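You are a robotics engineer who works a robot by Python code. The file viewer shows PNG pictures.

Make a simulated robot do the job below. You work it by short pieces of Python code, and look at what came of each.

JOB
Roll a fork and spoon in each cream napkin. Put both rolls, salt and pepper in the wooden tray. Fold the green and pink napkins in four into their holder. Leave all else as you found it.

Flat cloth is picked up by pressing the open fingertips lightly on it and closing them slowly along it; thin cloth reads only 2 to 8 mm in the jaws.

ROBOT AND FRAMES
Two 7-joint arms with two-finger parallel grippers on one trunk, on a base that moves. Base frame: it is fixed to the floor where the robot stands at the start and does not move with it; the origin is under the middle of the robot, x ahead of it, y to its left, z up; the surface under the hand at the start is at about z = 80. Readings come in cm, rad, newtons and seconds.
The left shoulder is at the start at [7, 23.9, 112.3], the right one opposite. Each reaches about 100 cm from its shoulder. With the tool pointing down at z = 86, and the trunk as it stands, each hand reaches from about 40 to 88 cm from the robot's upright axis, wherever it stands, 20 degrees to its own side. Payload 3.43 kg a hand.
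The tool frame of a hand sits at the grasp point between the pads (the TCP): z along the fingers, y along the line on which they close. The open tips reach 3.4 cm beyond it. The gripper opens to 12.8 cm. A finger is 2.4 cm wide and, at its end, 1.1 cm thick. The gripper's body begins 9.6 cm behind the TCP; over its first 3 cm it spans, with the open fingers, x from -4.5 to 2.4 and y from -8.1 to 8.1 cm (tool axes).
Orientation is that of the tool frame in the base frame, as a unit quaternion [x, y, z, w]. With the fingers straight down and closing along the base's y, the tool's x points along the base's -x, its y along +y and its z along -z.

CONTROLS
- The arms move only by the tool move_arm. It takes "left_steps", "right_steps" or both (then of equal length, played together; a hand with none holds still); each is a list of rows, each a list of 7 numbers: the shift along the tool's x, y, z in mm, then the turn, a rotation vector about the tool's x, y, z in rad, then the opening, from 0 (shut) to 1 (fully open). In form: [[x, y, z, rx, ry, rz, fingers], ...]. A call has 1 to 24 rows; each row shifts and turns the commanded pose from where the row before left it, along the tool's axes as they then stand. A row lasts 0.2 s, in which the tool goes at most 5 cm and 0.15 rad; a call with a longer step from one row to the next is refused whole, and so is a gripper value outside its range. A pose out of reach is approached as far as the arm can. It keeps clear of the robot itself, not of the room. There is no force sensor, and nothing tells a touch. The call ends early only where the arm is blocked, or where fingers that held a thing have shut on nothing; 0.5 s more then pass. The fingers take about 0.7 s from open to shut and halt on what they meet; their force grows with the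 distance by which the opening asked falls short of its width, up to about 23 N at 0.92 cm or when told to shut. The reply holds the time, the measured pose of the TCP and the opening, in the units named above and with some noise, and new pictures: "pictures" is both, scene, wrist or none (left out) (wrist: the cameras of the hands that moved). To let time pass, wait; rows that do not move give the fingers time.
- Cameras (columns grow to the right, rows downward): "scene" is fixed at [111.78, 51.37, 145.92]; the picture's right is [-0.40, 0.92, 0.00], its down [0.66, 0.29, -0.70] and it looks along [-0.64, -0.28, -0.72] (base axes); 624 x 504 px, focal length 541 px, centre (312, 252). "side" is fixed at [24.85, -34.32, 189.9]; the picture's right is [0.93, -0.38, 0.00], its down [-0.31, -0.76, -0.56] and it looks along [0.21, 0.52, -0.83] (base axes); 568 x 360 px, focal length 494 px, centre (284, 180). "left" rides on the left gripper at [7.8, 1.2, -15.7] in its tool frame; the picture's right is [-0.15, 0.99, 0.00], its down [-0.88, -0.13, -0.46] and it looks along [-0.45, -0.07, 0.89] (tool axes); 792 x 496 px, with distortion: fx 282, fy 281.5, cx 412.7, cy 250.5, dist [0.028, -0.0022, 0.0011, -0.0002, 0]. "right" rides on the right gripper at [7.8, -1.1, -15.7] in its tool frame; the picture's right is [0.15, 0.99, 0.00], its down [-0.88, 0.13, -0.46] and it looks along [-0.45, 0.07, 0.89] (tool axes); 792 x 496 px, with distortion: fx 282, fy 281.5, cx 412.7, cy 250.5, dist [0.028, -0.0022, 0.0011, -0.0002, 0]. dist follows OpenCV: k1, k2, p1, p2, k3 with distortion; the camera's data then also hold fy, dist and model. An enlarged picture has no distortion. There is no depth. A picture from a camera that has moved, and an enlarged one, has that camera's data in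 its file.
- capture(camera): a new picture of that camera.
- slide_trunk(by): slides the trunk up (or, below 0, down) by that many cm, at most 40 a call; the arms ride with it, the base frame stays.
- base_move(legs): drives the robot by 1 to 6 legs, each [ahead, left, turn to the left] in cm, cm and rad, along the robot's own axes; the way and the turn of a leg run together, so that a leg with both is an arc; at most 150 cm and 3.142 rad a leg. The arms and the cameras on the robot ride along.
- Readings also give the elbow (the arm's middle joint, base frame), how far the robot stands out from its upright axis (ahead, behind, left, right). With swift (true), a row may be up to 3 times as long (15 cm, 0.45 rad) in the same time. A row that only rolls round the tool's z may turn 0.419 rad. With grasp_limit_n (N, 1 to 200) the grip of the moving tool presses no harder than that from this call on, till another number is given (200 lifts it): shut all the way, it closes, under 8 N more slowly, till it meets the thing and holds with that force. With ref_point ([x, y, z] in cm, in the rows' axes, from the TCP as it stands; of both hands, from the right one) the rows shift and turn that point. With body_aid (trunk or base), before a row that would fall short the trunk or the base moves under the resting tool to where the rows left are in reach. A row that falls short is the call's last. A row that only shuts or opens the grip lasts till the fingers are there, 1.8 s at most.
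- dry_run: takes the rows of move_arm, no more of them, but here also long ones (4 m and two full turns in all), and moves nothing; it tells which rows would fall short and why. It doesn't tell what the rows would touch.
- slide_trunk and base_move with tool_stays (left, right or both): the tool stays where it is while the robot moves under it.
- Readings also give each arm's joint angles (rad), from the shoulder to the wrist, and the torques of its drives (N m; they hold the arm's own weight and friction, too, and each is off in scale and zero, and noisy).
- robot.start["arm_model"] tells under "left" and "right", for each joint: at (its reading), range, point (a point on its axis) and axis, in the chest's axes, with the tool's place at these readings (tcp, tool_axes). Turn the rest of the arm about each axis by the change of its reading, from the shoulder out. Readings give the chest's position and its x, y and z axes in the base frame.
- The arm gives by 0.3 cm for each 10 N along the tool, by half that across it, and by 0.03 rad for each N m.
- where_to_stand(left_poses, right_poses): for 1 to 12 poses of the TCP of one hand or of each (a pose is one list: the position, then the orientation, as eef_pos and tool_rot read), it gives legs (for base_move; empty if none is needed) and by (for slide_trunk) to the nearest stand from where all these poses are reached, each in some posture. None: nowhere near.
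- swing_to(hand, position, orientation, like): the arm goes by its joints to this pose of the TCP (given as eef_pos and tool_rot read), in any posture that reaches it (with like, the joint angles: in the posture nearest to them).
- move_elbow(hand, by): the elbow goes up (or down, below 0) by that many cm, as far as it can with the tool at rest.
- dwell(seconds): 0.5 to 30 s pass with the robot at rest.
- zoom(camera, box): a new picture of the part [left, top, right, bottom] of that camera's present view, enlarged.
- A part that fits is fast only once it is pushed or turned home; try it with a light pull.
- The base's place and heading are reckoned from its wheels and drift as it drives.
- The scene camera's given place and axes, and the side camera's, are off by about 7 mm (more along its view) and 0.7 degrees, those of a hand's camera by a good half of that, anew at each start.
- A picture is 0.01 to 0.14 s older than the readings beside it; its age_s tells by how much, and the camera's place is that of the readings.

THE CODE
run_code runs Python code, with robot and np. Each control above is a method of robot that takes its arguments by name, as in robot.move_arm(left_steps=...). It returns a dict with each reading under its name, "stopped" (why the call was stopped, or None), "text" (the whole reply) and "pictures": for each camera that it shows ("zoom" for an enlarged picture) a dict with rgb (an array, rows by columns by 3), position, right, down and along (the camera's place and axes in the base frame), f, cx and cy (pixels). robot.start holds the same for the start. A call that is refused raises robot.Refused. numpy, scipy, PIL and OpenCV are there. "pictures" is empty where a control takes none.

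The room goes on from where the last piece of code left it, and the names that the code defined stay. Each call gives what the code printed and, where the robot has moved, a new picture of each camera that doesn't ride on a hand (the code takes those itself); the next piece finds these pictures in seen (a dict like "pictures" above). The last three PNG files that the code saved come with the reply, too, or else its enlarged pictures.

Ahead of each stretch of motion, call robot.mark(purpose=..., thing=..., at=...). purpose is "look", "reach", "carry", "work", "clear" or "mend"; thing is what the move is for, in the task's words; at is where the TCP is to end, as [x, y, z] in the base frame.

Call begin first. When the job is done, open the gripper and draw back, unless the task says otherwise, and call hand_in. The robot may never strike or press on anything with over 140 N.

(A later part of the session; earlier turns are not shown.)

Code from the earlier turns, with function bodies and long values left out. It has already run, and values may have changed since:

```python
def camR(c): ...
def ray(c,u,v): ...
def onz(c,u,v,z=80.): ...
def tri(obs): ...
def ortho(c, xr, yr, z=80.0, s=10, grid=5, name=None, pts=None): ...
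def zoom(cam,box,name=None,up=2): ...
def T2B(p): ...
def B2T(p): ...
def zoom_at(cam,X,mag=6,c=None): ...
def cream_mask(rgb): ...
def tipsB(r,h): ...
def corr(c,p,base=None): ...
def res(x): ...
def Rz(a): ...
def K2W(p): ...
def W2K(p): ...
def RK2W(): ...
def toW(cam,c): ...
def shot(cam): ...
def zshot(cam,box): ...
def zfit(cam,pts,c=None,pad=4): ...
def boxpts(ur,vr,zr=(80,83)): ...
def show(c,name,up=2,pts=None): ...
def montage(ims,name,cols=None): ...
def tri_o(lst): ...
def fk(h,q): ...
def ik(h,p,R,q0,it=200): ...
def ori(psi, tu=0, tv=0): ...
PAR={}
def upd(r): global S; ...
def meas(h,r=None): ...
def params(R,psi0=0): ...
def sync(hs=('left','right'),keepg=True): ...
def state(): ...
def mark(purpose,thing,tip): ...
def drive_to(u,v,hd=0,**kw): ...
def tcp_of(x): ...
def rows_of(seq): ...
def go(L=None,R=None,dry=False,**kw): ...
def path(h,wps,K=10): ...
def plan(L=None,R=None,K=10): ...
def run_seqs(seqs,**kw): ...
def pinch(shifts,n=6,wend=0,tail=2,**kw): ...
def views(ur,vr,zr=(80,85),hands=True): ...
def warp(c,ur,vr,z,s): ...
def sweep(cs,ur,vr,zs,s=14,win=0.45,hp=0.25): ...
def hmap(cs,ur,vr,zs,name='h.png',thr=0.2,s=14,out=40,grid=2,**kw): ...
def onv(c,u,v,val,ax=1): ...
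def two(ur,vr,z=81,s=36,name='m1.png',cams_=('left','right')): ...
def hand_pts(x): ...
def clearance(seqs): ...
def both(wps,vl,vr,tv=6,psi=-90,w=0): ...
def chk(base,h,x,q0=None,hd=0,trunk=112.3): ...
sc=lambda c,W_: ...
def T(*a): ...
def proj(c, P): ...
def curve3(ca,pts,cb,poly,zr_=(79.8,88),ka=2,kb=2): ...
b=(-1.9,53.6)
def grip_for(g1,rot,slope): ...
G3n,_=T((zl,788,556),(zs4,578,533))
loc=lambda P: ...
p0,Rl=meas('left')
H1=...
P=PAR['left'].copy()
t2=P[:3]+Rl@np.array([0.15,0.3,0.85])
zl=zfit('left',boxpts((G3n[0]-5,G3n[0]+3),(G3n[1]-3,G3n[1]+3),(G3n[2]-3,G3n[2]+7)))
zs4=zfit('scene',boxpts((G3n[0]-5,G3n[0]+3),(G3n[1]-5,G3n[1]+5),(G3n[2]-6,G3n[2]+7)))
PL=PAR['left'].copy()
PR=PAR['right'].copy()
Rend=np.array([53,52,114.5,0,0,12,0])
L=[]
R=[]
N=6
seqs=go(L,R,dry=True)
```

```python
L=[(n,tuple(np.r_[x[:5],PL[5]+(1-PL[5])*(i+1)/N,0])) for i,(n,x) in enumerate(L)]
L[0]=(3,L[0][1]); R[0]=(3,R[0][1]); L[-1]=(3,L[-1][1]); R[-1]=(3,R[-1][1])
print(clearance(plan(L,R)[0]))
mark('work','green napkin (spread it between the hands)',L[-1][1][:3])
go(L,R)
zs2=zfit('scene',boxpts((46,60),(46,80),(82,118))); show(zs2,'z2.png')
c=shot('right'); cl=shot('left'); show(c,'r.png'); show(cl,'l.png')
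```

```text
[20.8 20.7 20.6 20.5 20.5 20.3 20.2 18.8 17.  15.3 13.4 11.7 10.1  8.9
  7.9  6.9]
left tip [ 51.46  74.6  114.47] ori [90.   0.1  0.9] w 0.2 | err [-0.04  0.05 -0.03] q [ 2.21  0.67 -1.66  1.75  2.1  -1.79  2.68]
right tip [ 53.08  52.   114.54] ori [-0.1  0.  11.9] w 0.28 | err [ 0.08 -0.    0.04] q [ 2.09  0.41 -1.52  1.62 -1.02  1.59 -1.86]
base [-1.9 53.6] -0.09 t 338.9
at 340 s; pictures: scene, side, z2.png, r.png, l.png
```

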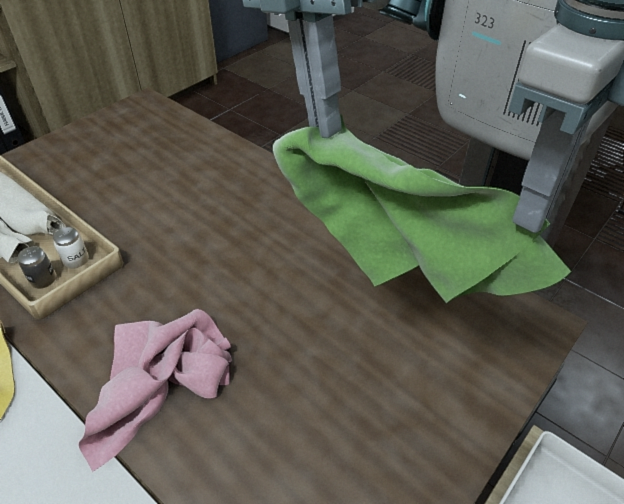

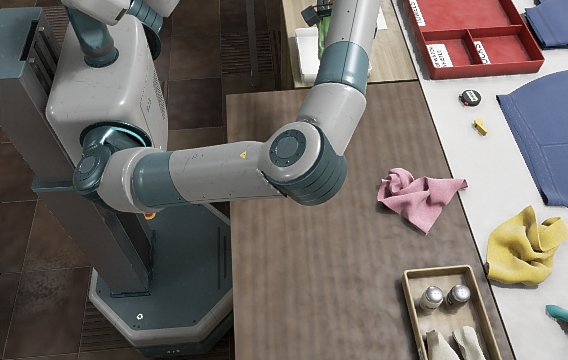

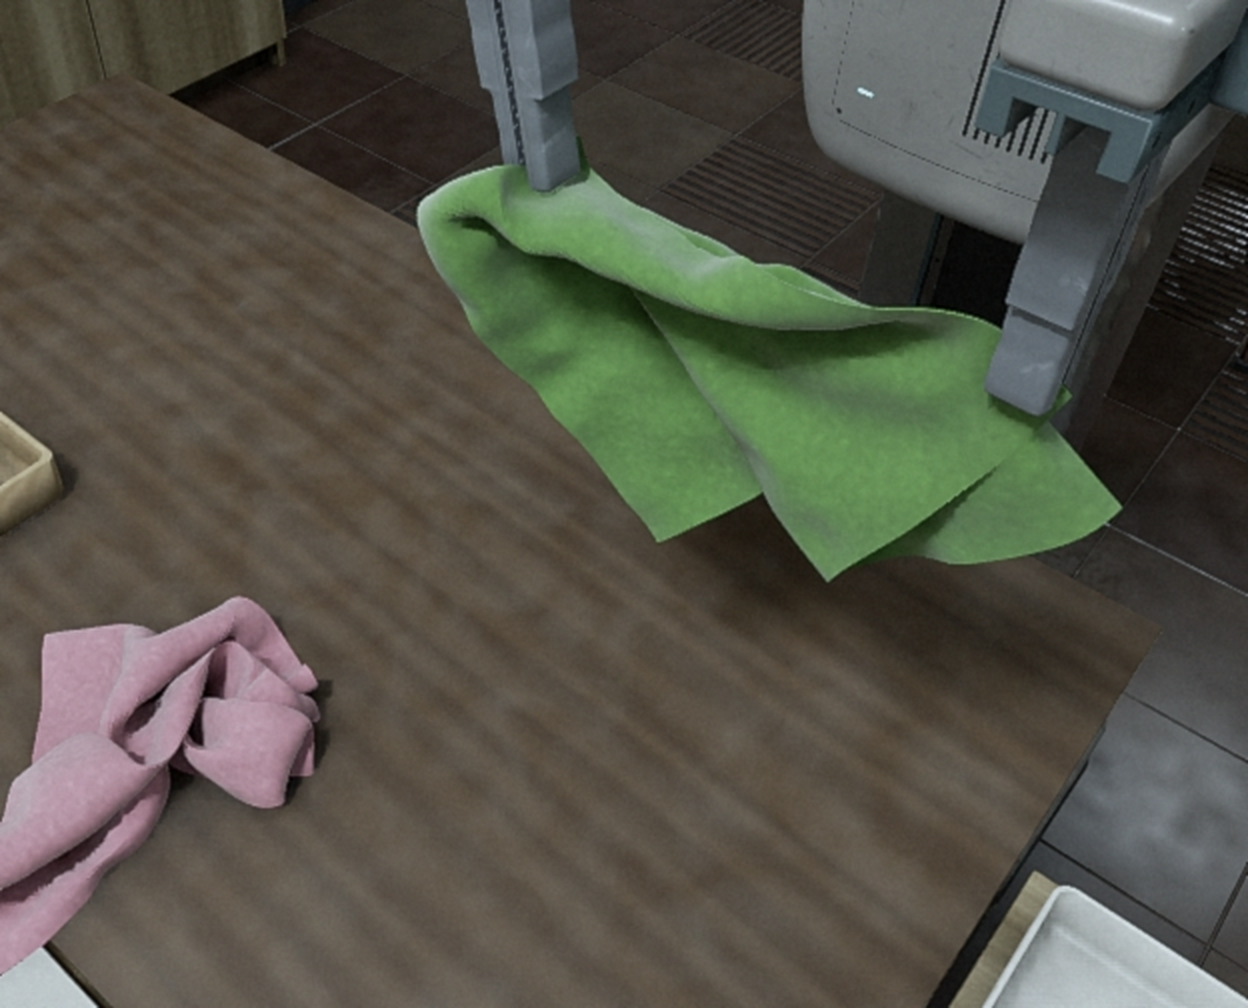

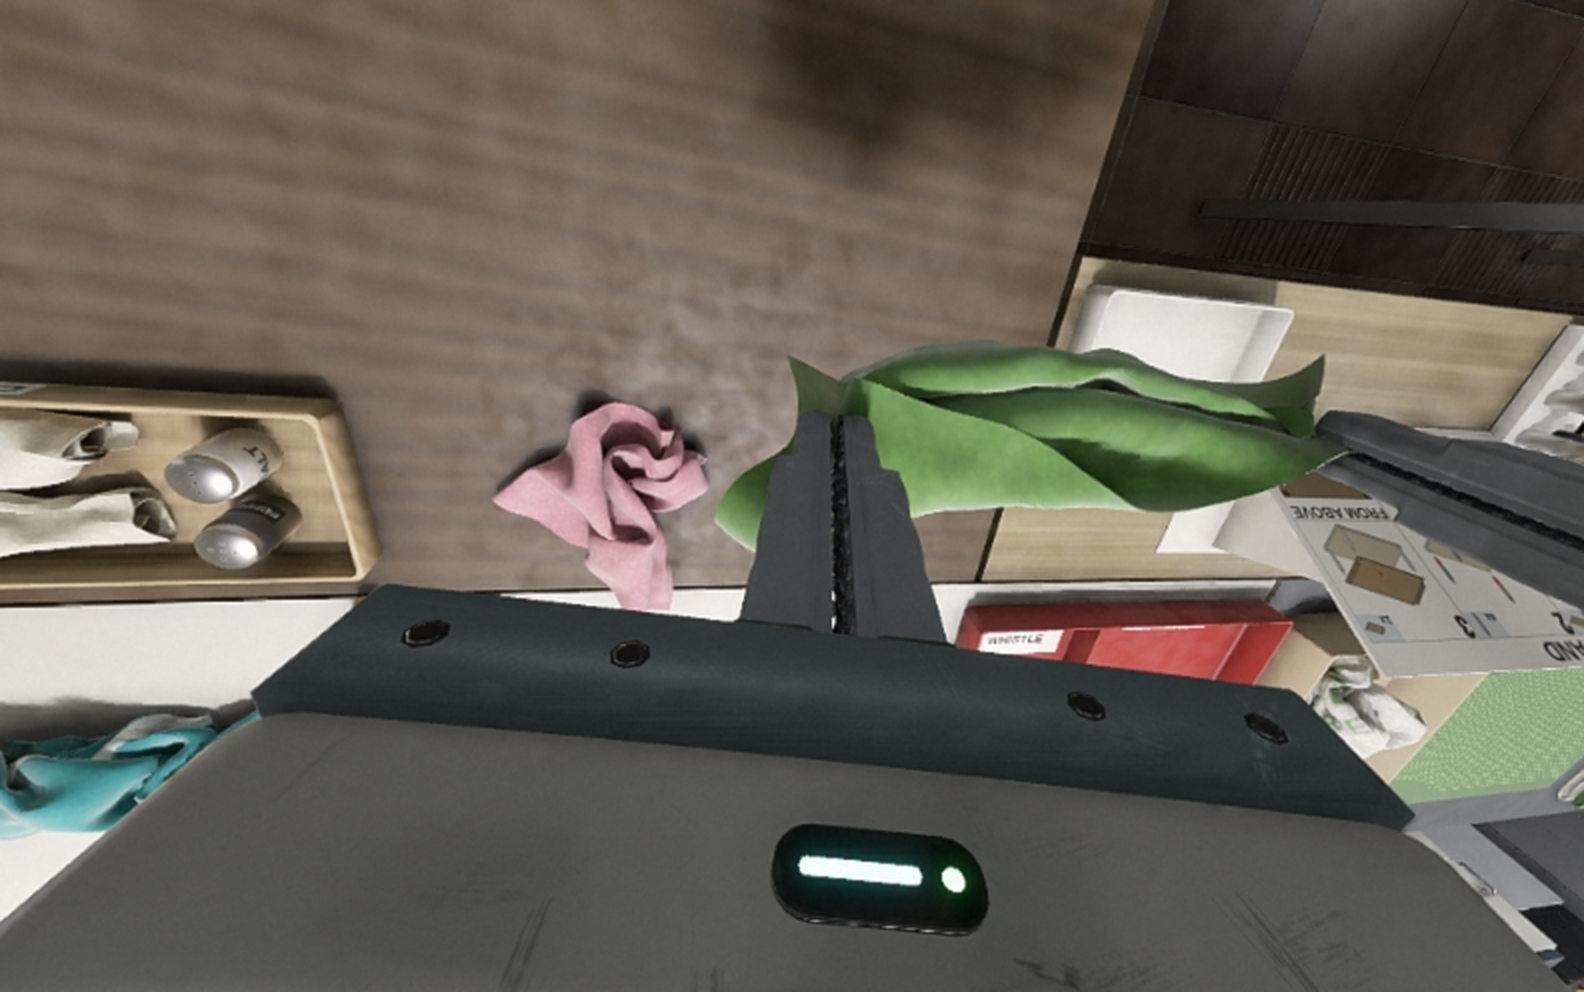

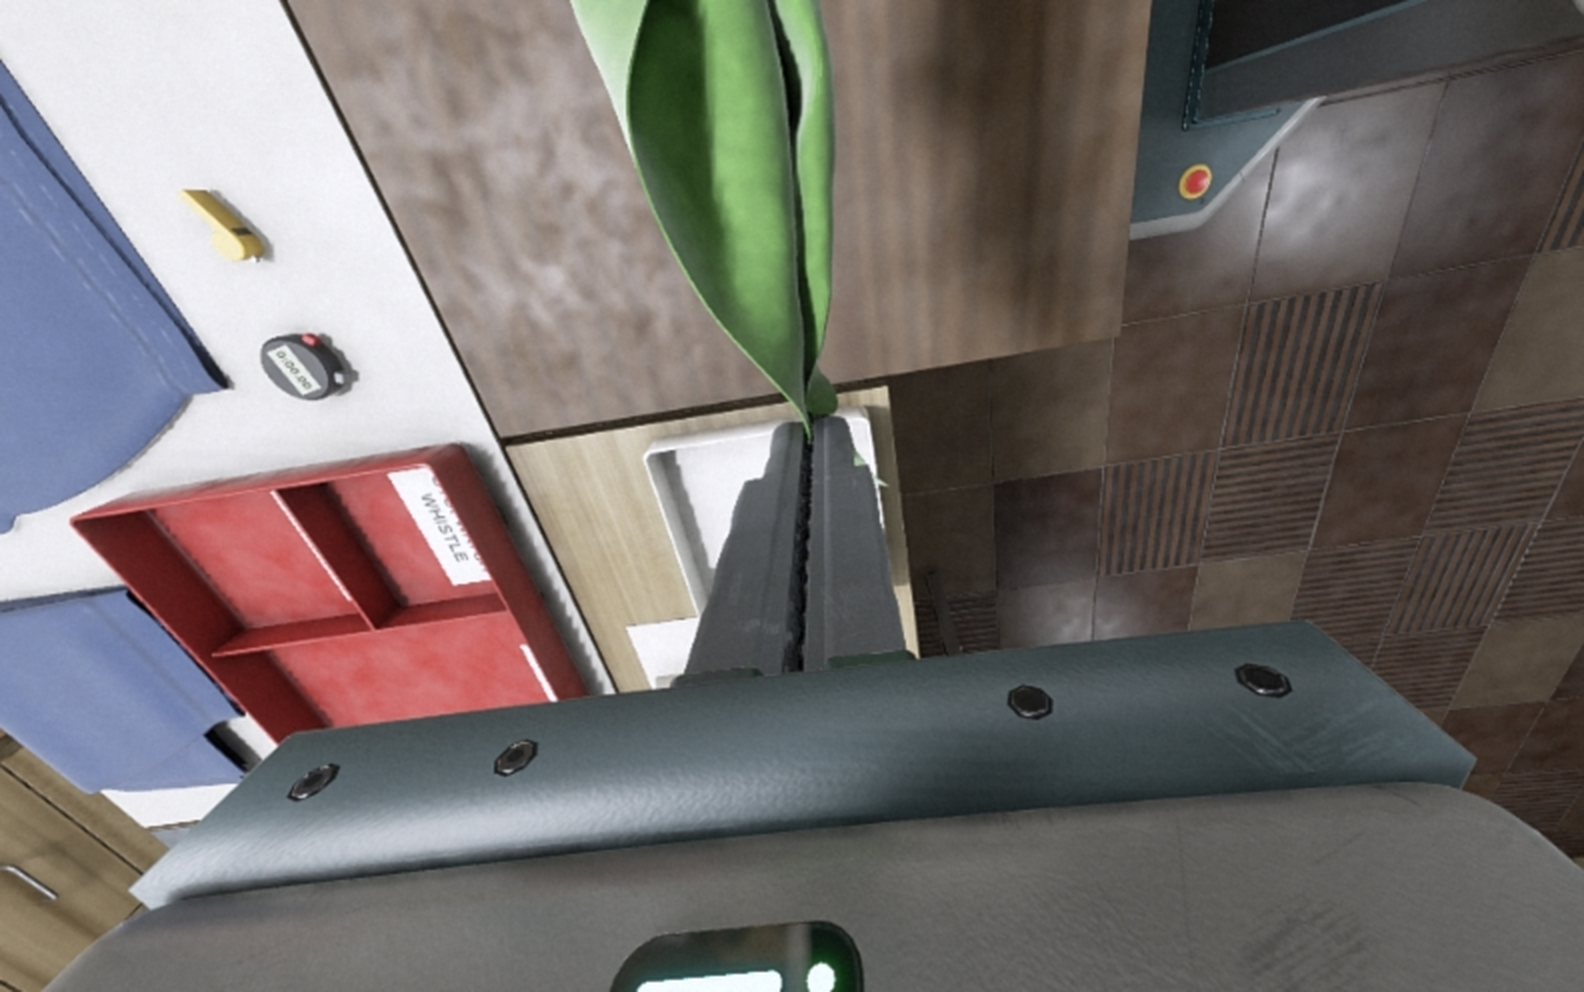

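```python
def shake(offs,spread=0.0):
    seqs={}
    for h,sg in (('left',1),('right',-1)):
        x0=PAR[h].copy(); s=[x0]
        for i,(du,dz) in enumerate(offs):
            x=x0.copy(); x[0]+=du; x[2]+=dz; x[1]+=sg*spread/2*min(1,(i+1)/2); s.append(x)
        seqs[h]=s
    return seqs
offs=[(-3,1.5),(-6,3),(6,-2),(6,-2),(-6,3),(-6,3),(6,-2),(6,-2),(3,0),(0,1),(0,1)]
seqs=shake(offs,1.2)
print(robot.dry_run(**{h+'_steps':rows_of(s) for h,s in seqs.items()})['text'])
mark('work','green napkin (shake it open)',seqs['left'][-1][:3])
run_seqs(seqs,swift=True)
zs2=zfit('scene',boxpts((46,60),(46,80),(82,118))); show(zs2,'z2.png')
c=shot('right'); show(c,'r.png')
```

```text
every row is in reach
left tip [ 51.56  75.17 115.41] ori [89.9  0.1  0.9] w 0.2 | err [ 0.06  0.02 -0.09] q [ 2.34  0.66 -1.85  1.73  2.18 -1.7   2.59]
right tip [ 53.12  51.34 115.45] ori [-0.2  0.1 11.9] w 0.28 | err [ 0.12 -0.06 -0.05] q [ 2.09  0.41 -1.51  1.6  -1.02  1.61 -1.86]
base [-1.9 53.6] -0.09 t 342.4
at 344 s; pictures: scene, side, z2.png, r.png
```

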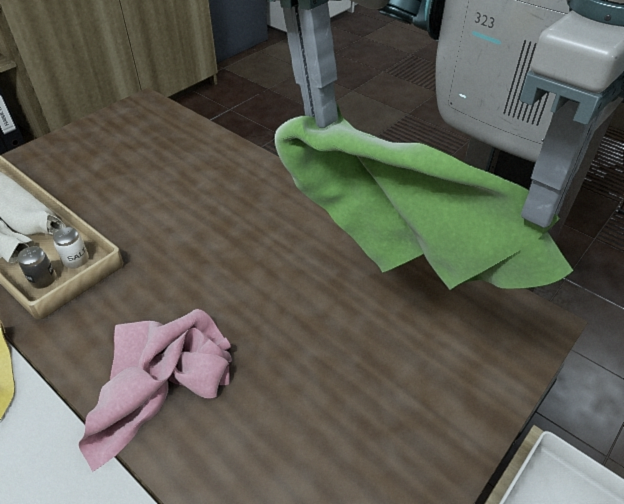

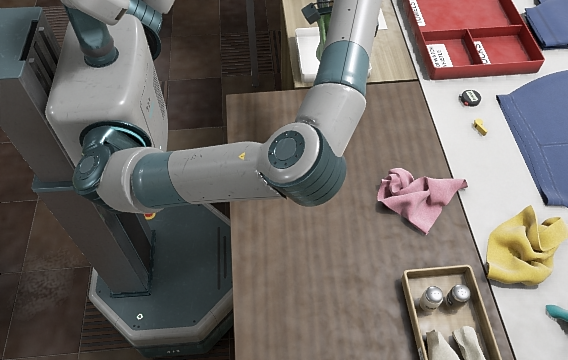

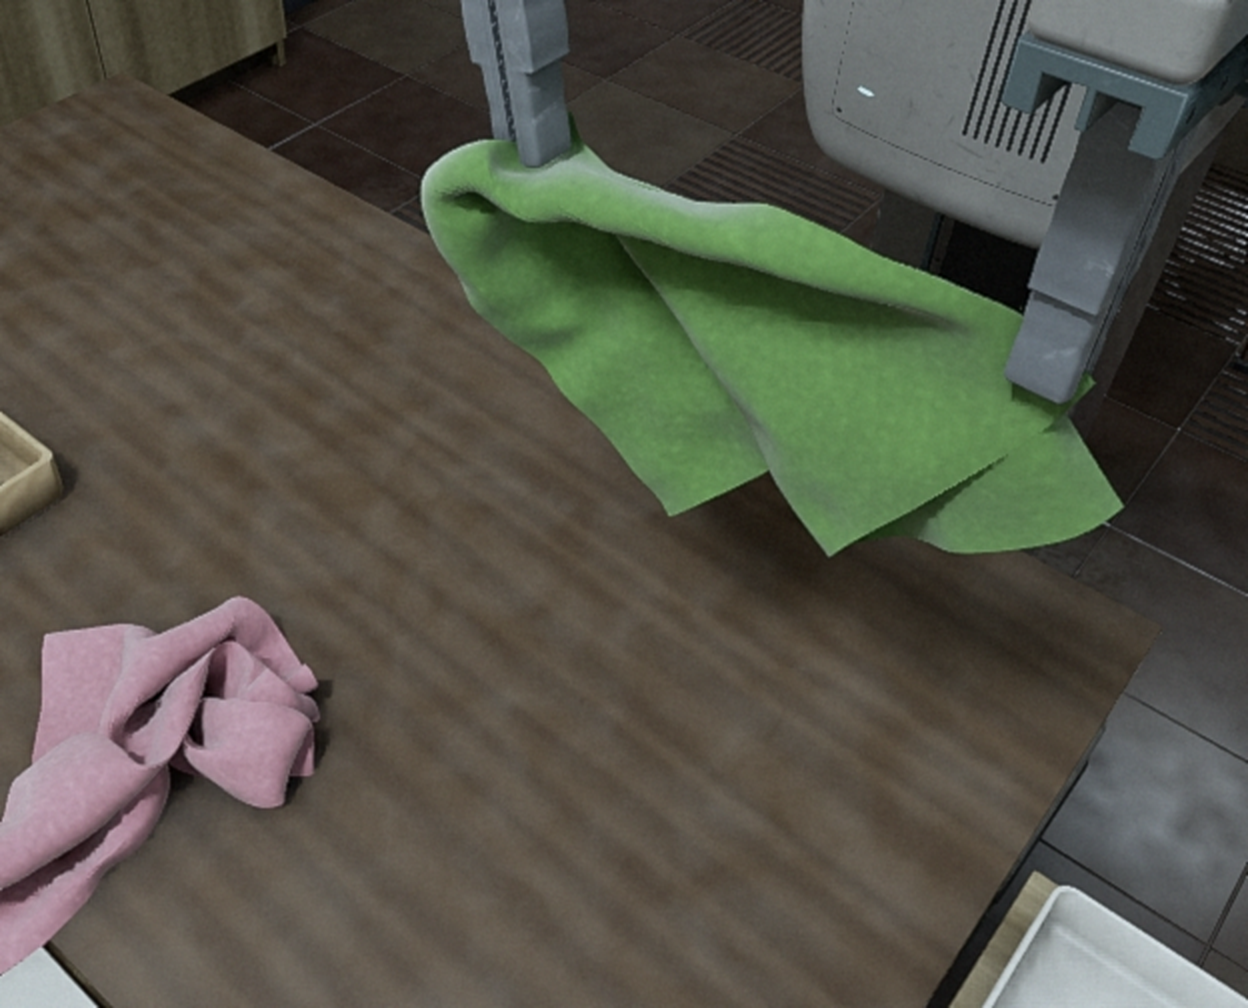

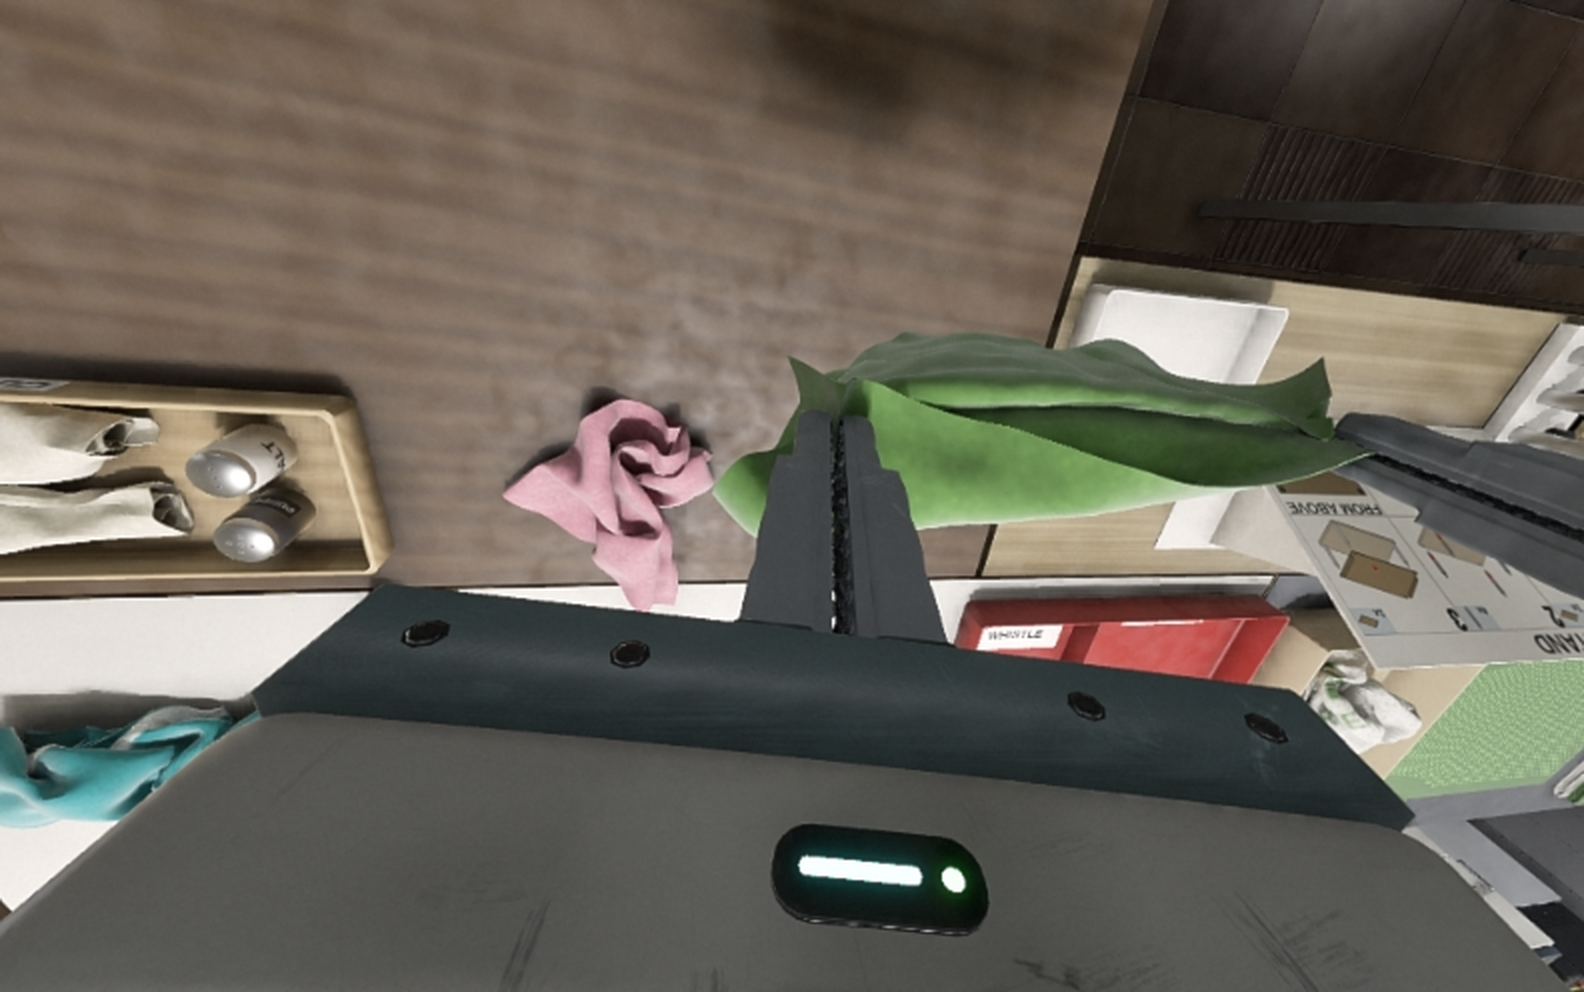

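```python
bx=boxpts((46,55),(68,78),(106,118))
show(zfit('right',bx),'z1.png'); show(zfit('left',bx),'z2.png'); show(zfit('scene',bx),'z3.png')
```

```text
at 344 s; pictures: z1.png, z2.png, z3.png
```

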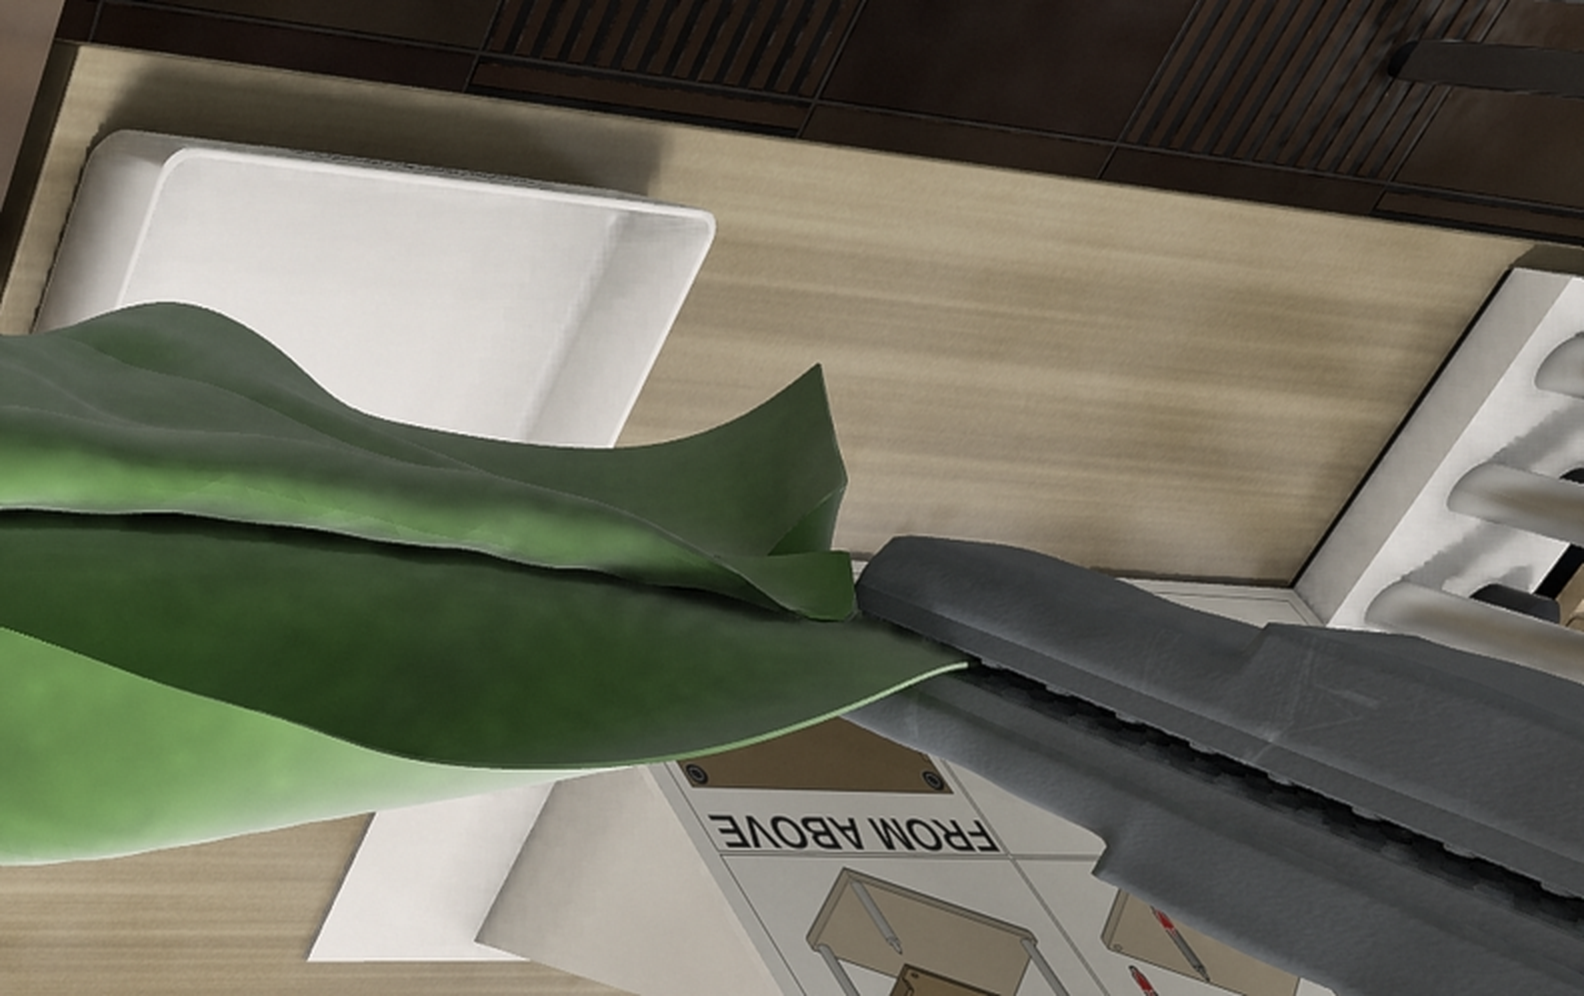

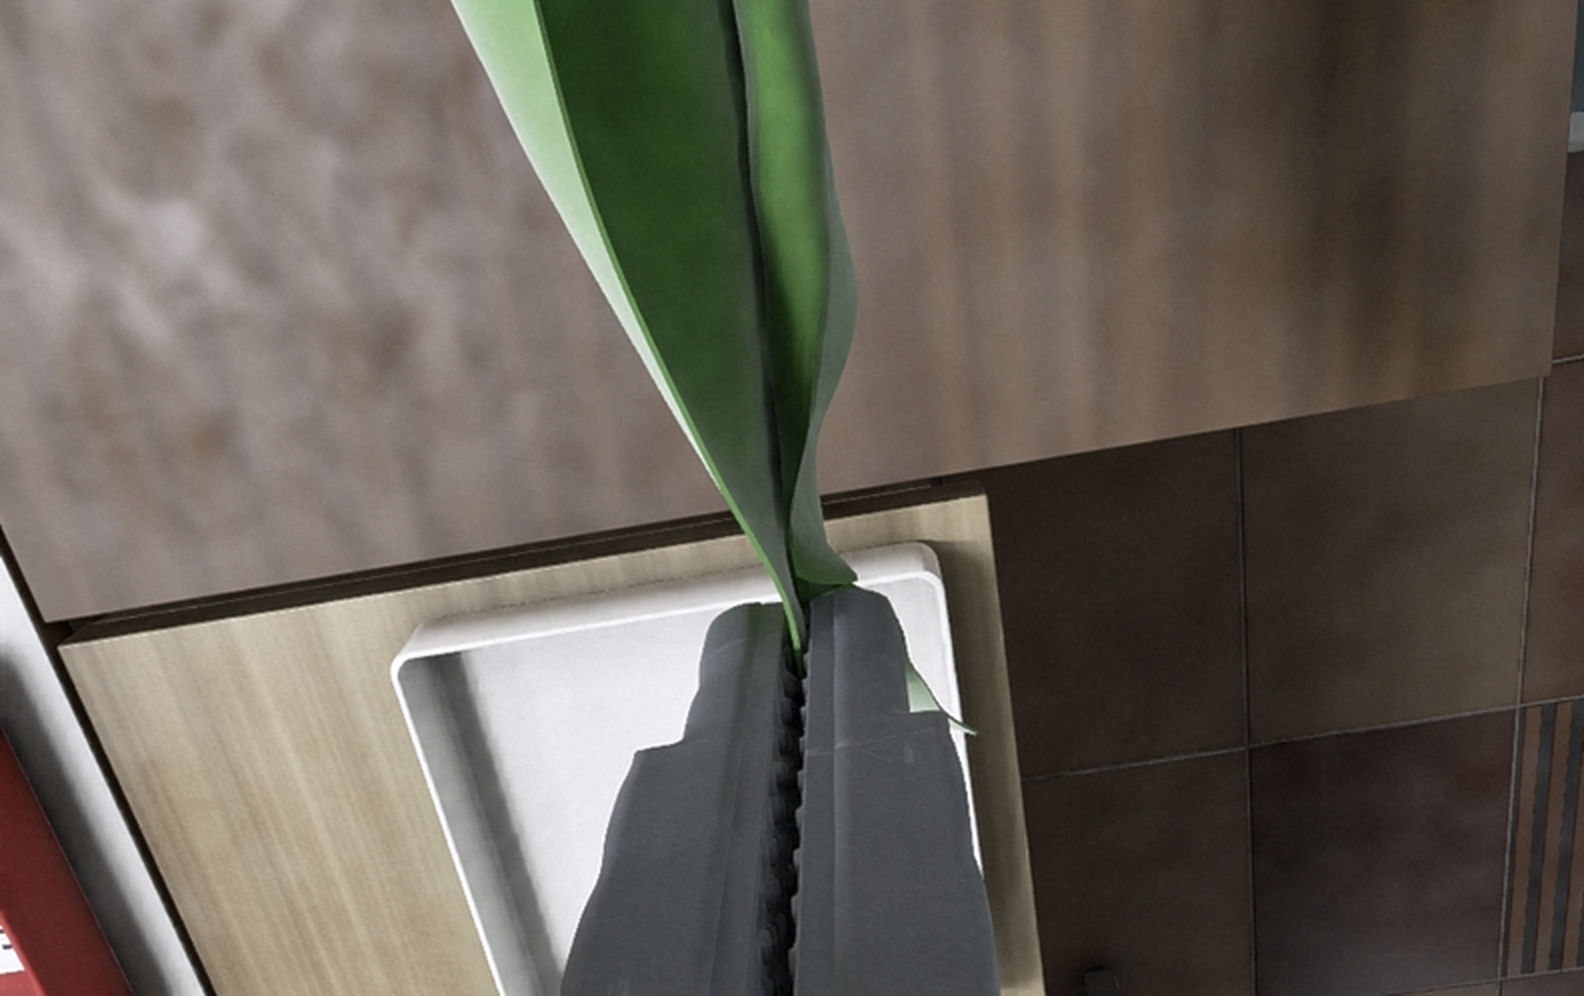

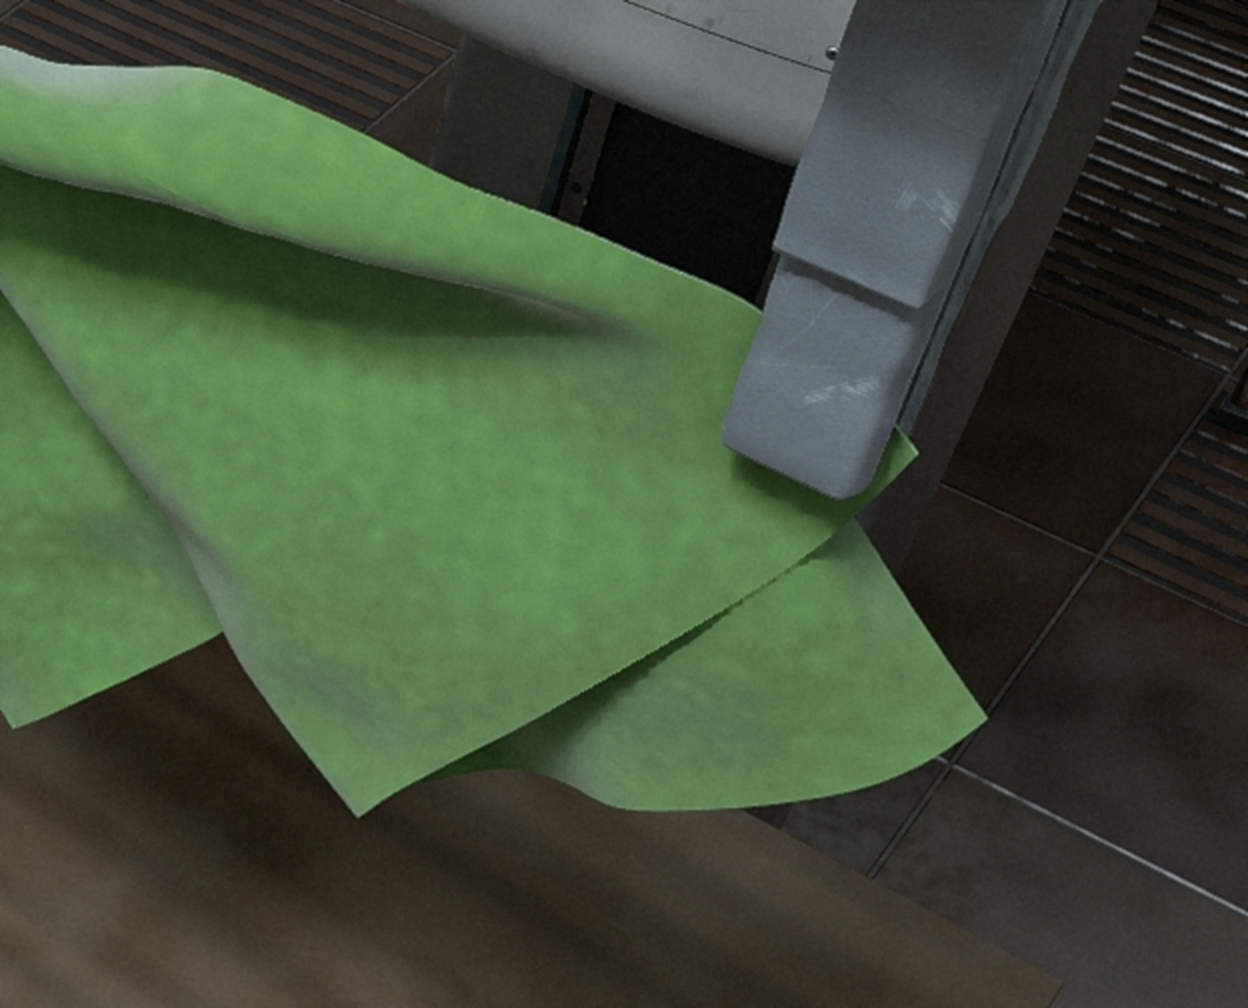

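```python
for x in [(48,75.5,81.6,90,35,0,0),(48,75.5,81.6,90,45,0,0),(45,75.5,81.6,90,35,0,0),(42,75.5,81.6,90,30,0,0),(42,75.5,81.6,90,40,0,0),(42,75.5,81.6,90,35,-15,0)]:
    chk(b,'left',x)
L=[(4,(58,76.3,104,90,0,1,0)),(8,(48,75.7,81.8,90,38,0,0))]
R=[(4,(59.5,52.6,104,0,0,12,0)),(8,(49.3,53.0,82.3,0,0,12,0))]
seqs=go(L,R,dry=True); print(clearance(seqs))
```

```text
(-1.9, 53.6) left (48, 75.5, 81.6, 90, 35, 0, 0) [ 0.91  0.87 -1.15  2.49  0.63 -1.8   2.98] err 3.12 0.087 elbow [ 29. 108.  95.]
(-1.9, 53.6) left (48, 75.5, 81.6, 90, 45, 0, 0) [ 0.81  0.89 -1.21  2.49  0.31 -1.79  2.98] err 6.11 0.16 elbow [ 27. 109.  93.]
(-1.9, 53.6) left (45, 75.5, 81.6, 90, 35, 0, 0) [ 0.82  0.86 -1.08  2.49  0.6  -1.89  2.98] err 6.1 0.179 elbow [ 28. 108.  93.]
(-1.9, 53.6) left (42, 75.5, 81.6, 90, 30, 0, 0) [ 0.76  0.83 -0.97  2.49  0.72 -1.99  2.98] err 6.84 0.214 elbow [ 27. 107.  91.]
(-1.9, 53.6) left (42, 75.5, 81.6, 90, 40, 0, 0) [ 0.69  0.88 -1.1   2.49  0.39 -1.96  2.98] err 10.84 0.318 elbow [ 25. 108.  91.]
(-1.9, 53.6) left (42, 75.5, 81.6, 90, 35, -15, 0) [ 0.47  1.05 -0.76  2.49  0.63 -1.55  2.98] err 10.49 0.257 elbow [ 17. 114.  93.]
left rows 13 max step 40.7 0.124
right rows 13 max step 36.2 0.0
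left hand would fall short: row 13 (row 13: joint 4, 7 at its end (1 is at the shoulder); short by 3.3 cm and 0.105 rad; the last pose is in reach with the trunk moved by 10.0 cm; with body_aid the robot looks for a place from which the rows are in reach)
[ 8.   8.1  8.1  8.1  8.   7.9  7.9  7.8  7.8  7.7  7.8  8.3  9.3 10.4]
at 344 s; pictures: scene, side
```

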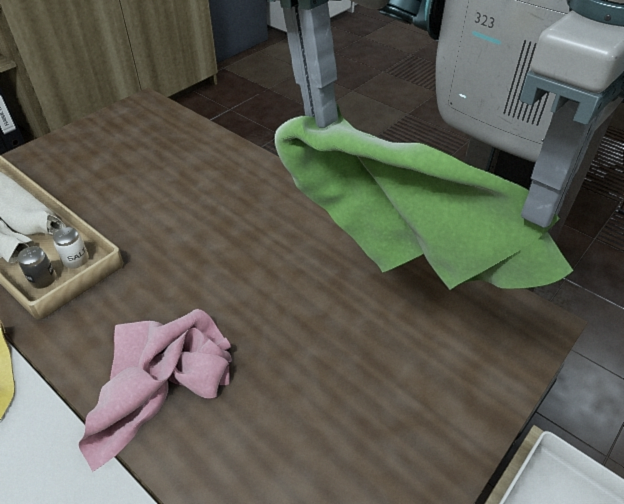

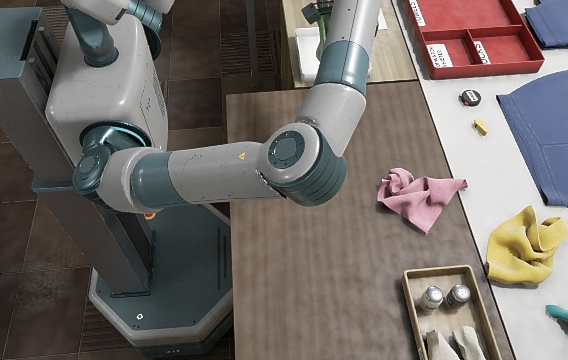

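```python
for x in [(48,75.5,81,85,0,0,0),(48,75.5,81,85,15,0,0),(42,75.5,81,85,0,0,0),(42,75.5,81,85,10,0,0),(38,75.5,81,85,0,0,0)]:
    chk(b,'left',x)
L=[(4,(58,76.3,104,87,0,1,0)),(8,(47,75.6,81.2,85,12,0,0))]
R=[(4,(59.5,52.6,104,0,0,12,0)),(8,(48.5,52.8,82.3,0,0,12,0))]
seqs=go(L,R,dry=True); print(clearance(seqs))
```

```text
(-1.9, 53.6) left (48, 75.5, 81, 85, 0, 0, 0) [ 1.88  0.76 -2.12  2.14  1.59 -1.17  2.8 ] err 0.0 0.0 elbow [ 37. 105. 121.]
(-1.9, 53.6) left (48, 75.5, 81, 85, 15, 0, 0) [ 1.51  0.89 -1.69  2.35  1.17 -1.46  2.98] err 0.0 0.0 elbow [ 34. 109. 111.]
(-1.9, 53.6) left (42, 75.5, 81, 85, 0, 0, 0) [ 1.9   0.8  -2.14  2.33  1.52 -1.17  2.96] err 0.0 0.0 elbow [ 35. 106. 121.]
(-1.9, 53.6) left (42, 75.5, 81, 85, 10, 0, 0) [ 1.19  0.89 -1.3   2.46  1.23 -1.73  2.98] err 0.0 0.003 elbow [ 32. 109. 103.]
(-1.9, 53.6) left (38, 75.5, 81, 85, 0, 0, 0) [ 1.51  0.9  -1.66  2.45  1.44 -1.51  2.98] err 0.0 0.049 elbow [ 34. 109. 111.]
left rows 12 max step 43.0 0.043
right rows 12 max step 40.3 0.0
every row is in reach
[8.  8.  8.  7.9 7.9 7.8 7.7 7.7 7.6 7.5 7.4 7.2 7.1]
at 344 s; pictures: scene, side
```

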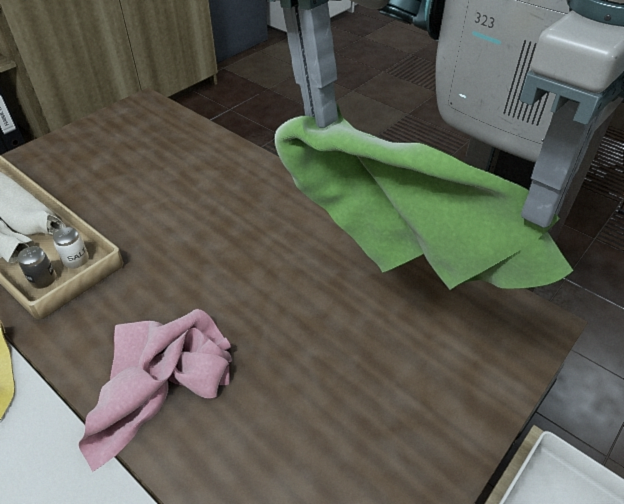

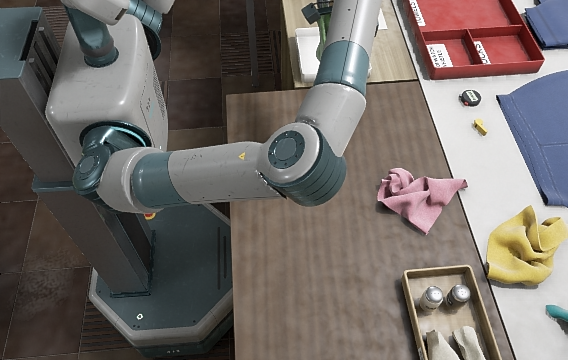

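```python
mark('mend','green napkin (free the nipped rear layer)',(47,75.6,80.9))
L=[(4,(58,76.3,104,87,0,1,0)),(8,(47,75.6,80.9,85,4,0,0))]
R=[(4,(59.5,52.6,104,0,0,12,0)),(8,(48.5,52.8,82.3,0,0,12,0))]
go(L,R)
zs2=zfit('scene',boxpts((42,70),(46,82),(80,88))); show(zs2,'z2.png')
bx=boxpts((43,53),(70,80),(80,84))
show(zfit('right',bx),'z1.png'); show(zfit('left',bx),'z3.png')
```

```text
left tip [46.98 75.56 80.98] ori [85.   4.2 -0. ] w 0.22 | err [-0.02 -0.04  0.08] q [ 1.9   0.77 -2.13  2.25  1.47 -1.16  2.93]
right tip [48.49 52.83 82.34] ori [-0.2  0.  12. ] w 0.28 | err [-0.01  0.03  0.04] q [ 1.68  0.45 -1.8   2.04 -1.57  1.16 -1.57]
base [-1.9 53.6] -0.09 t 346.5
at 347 s; pictures: scene, side, z2.png, z1.png, z3.png
```

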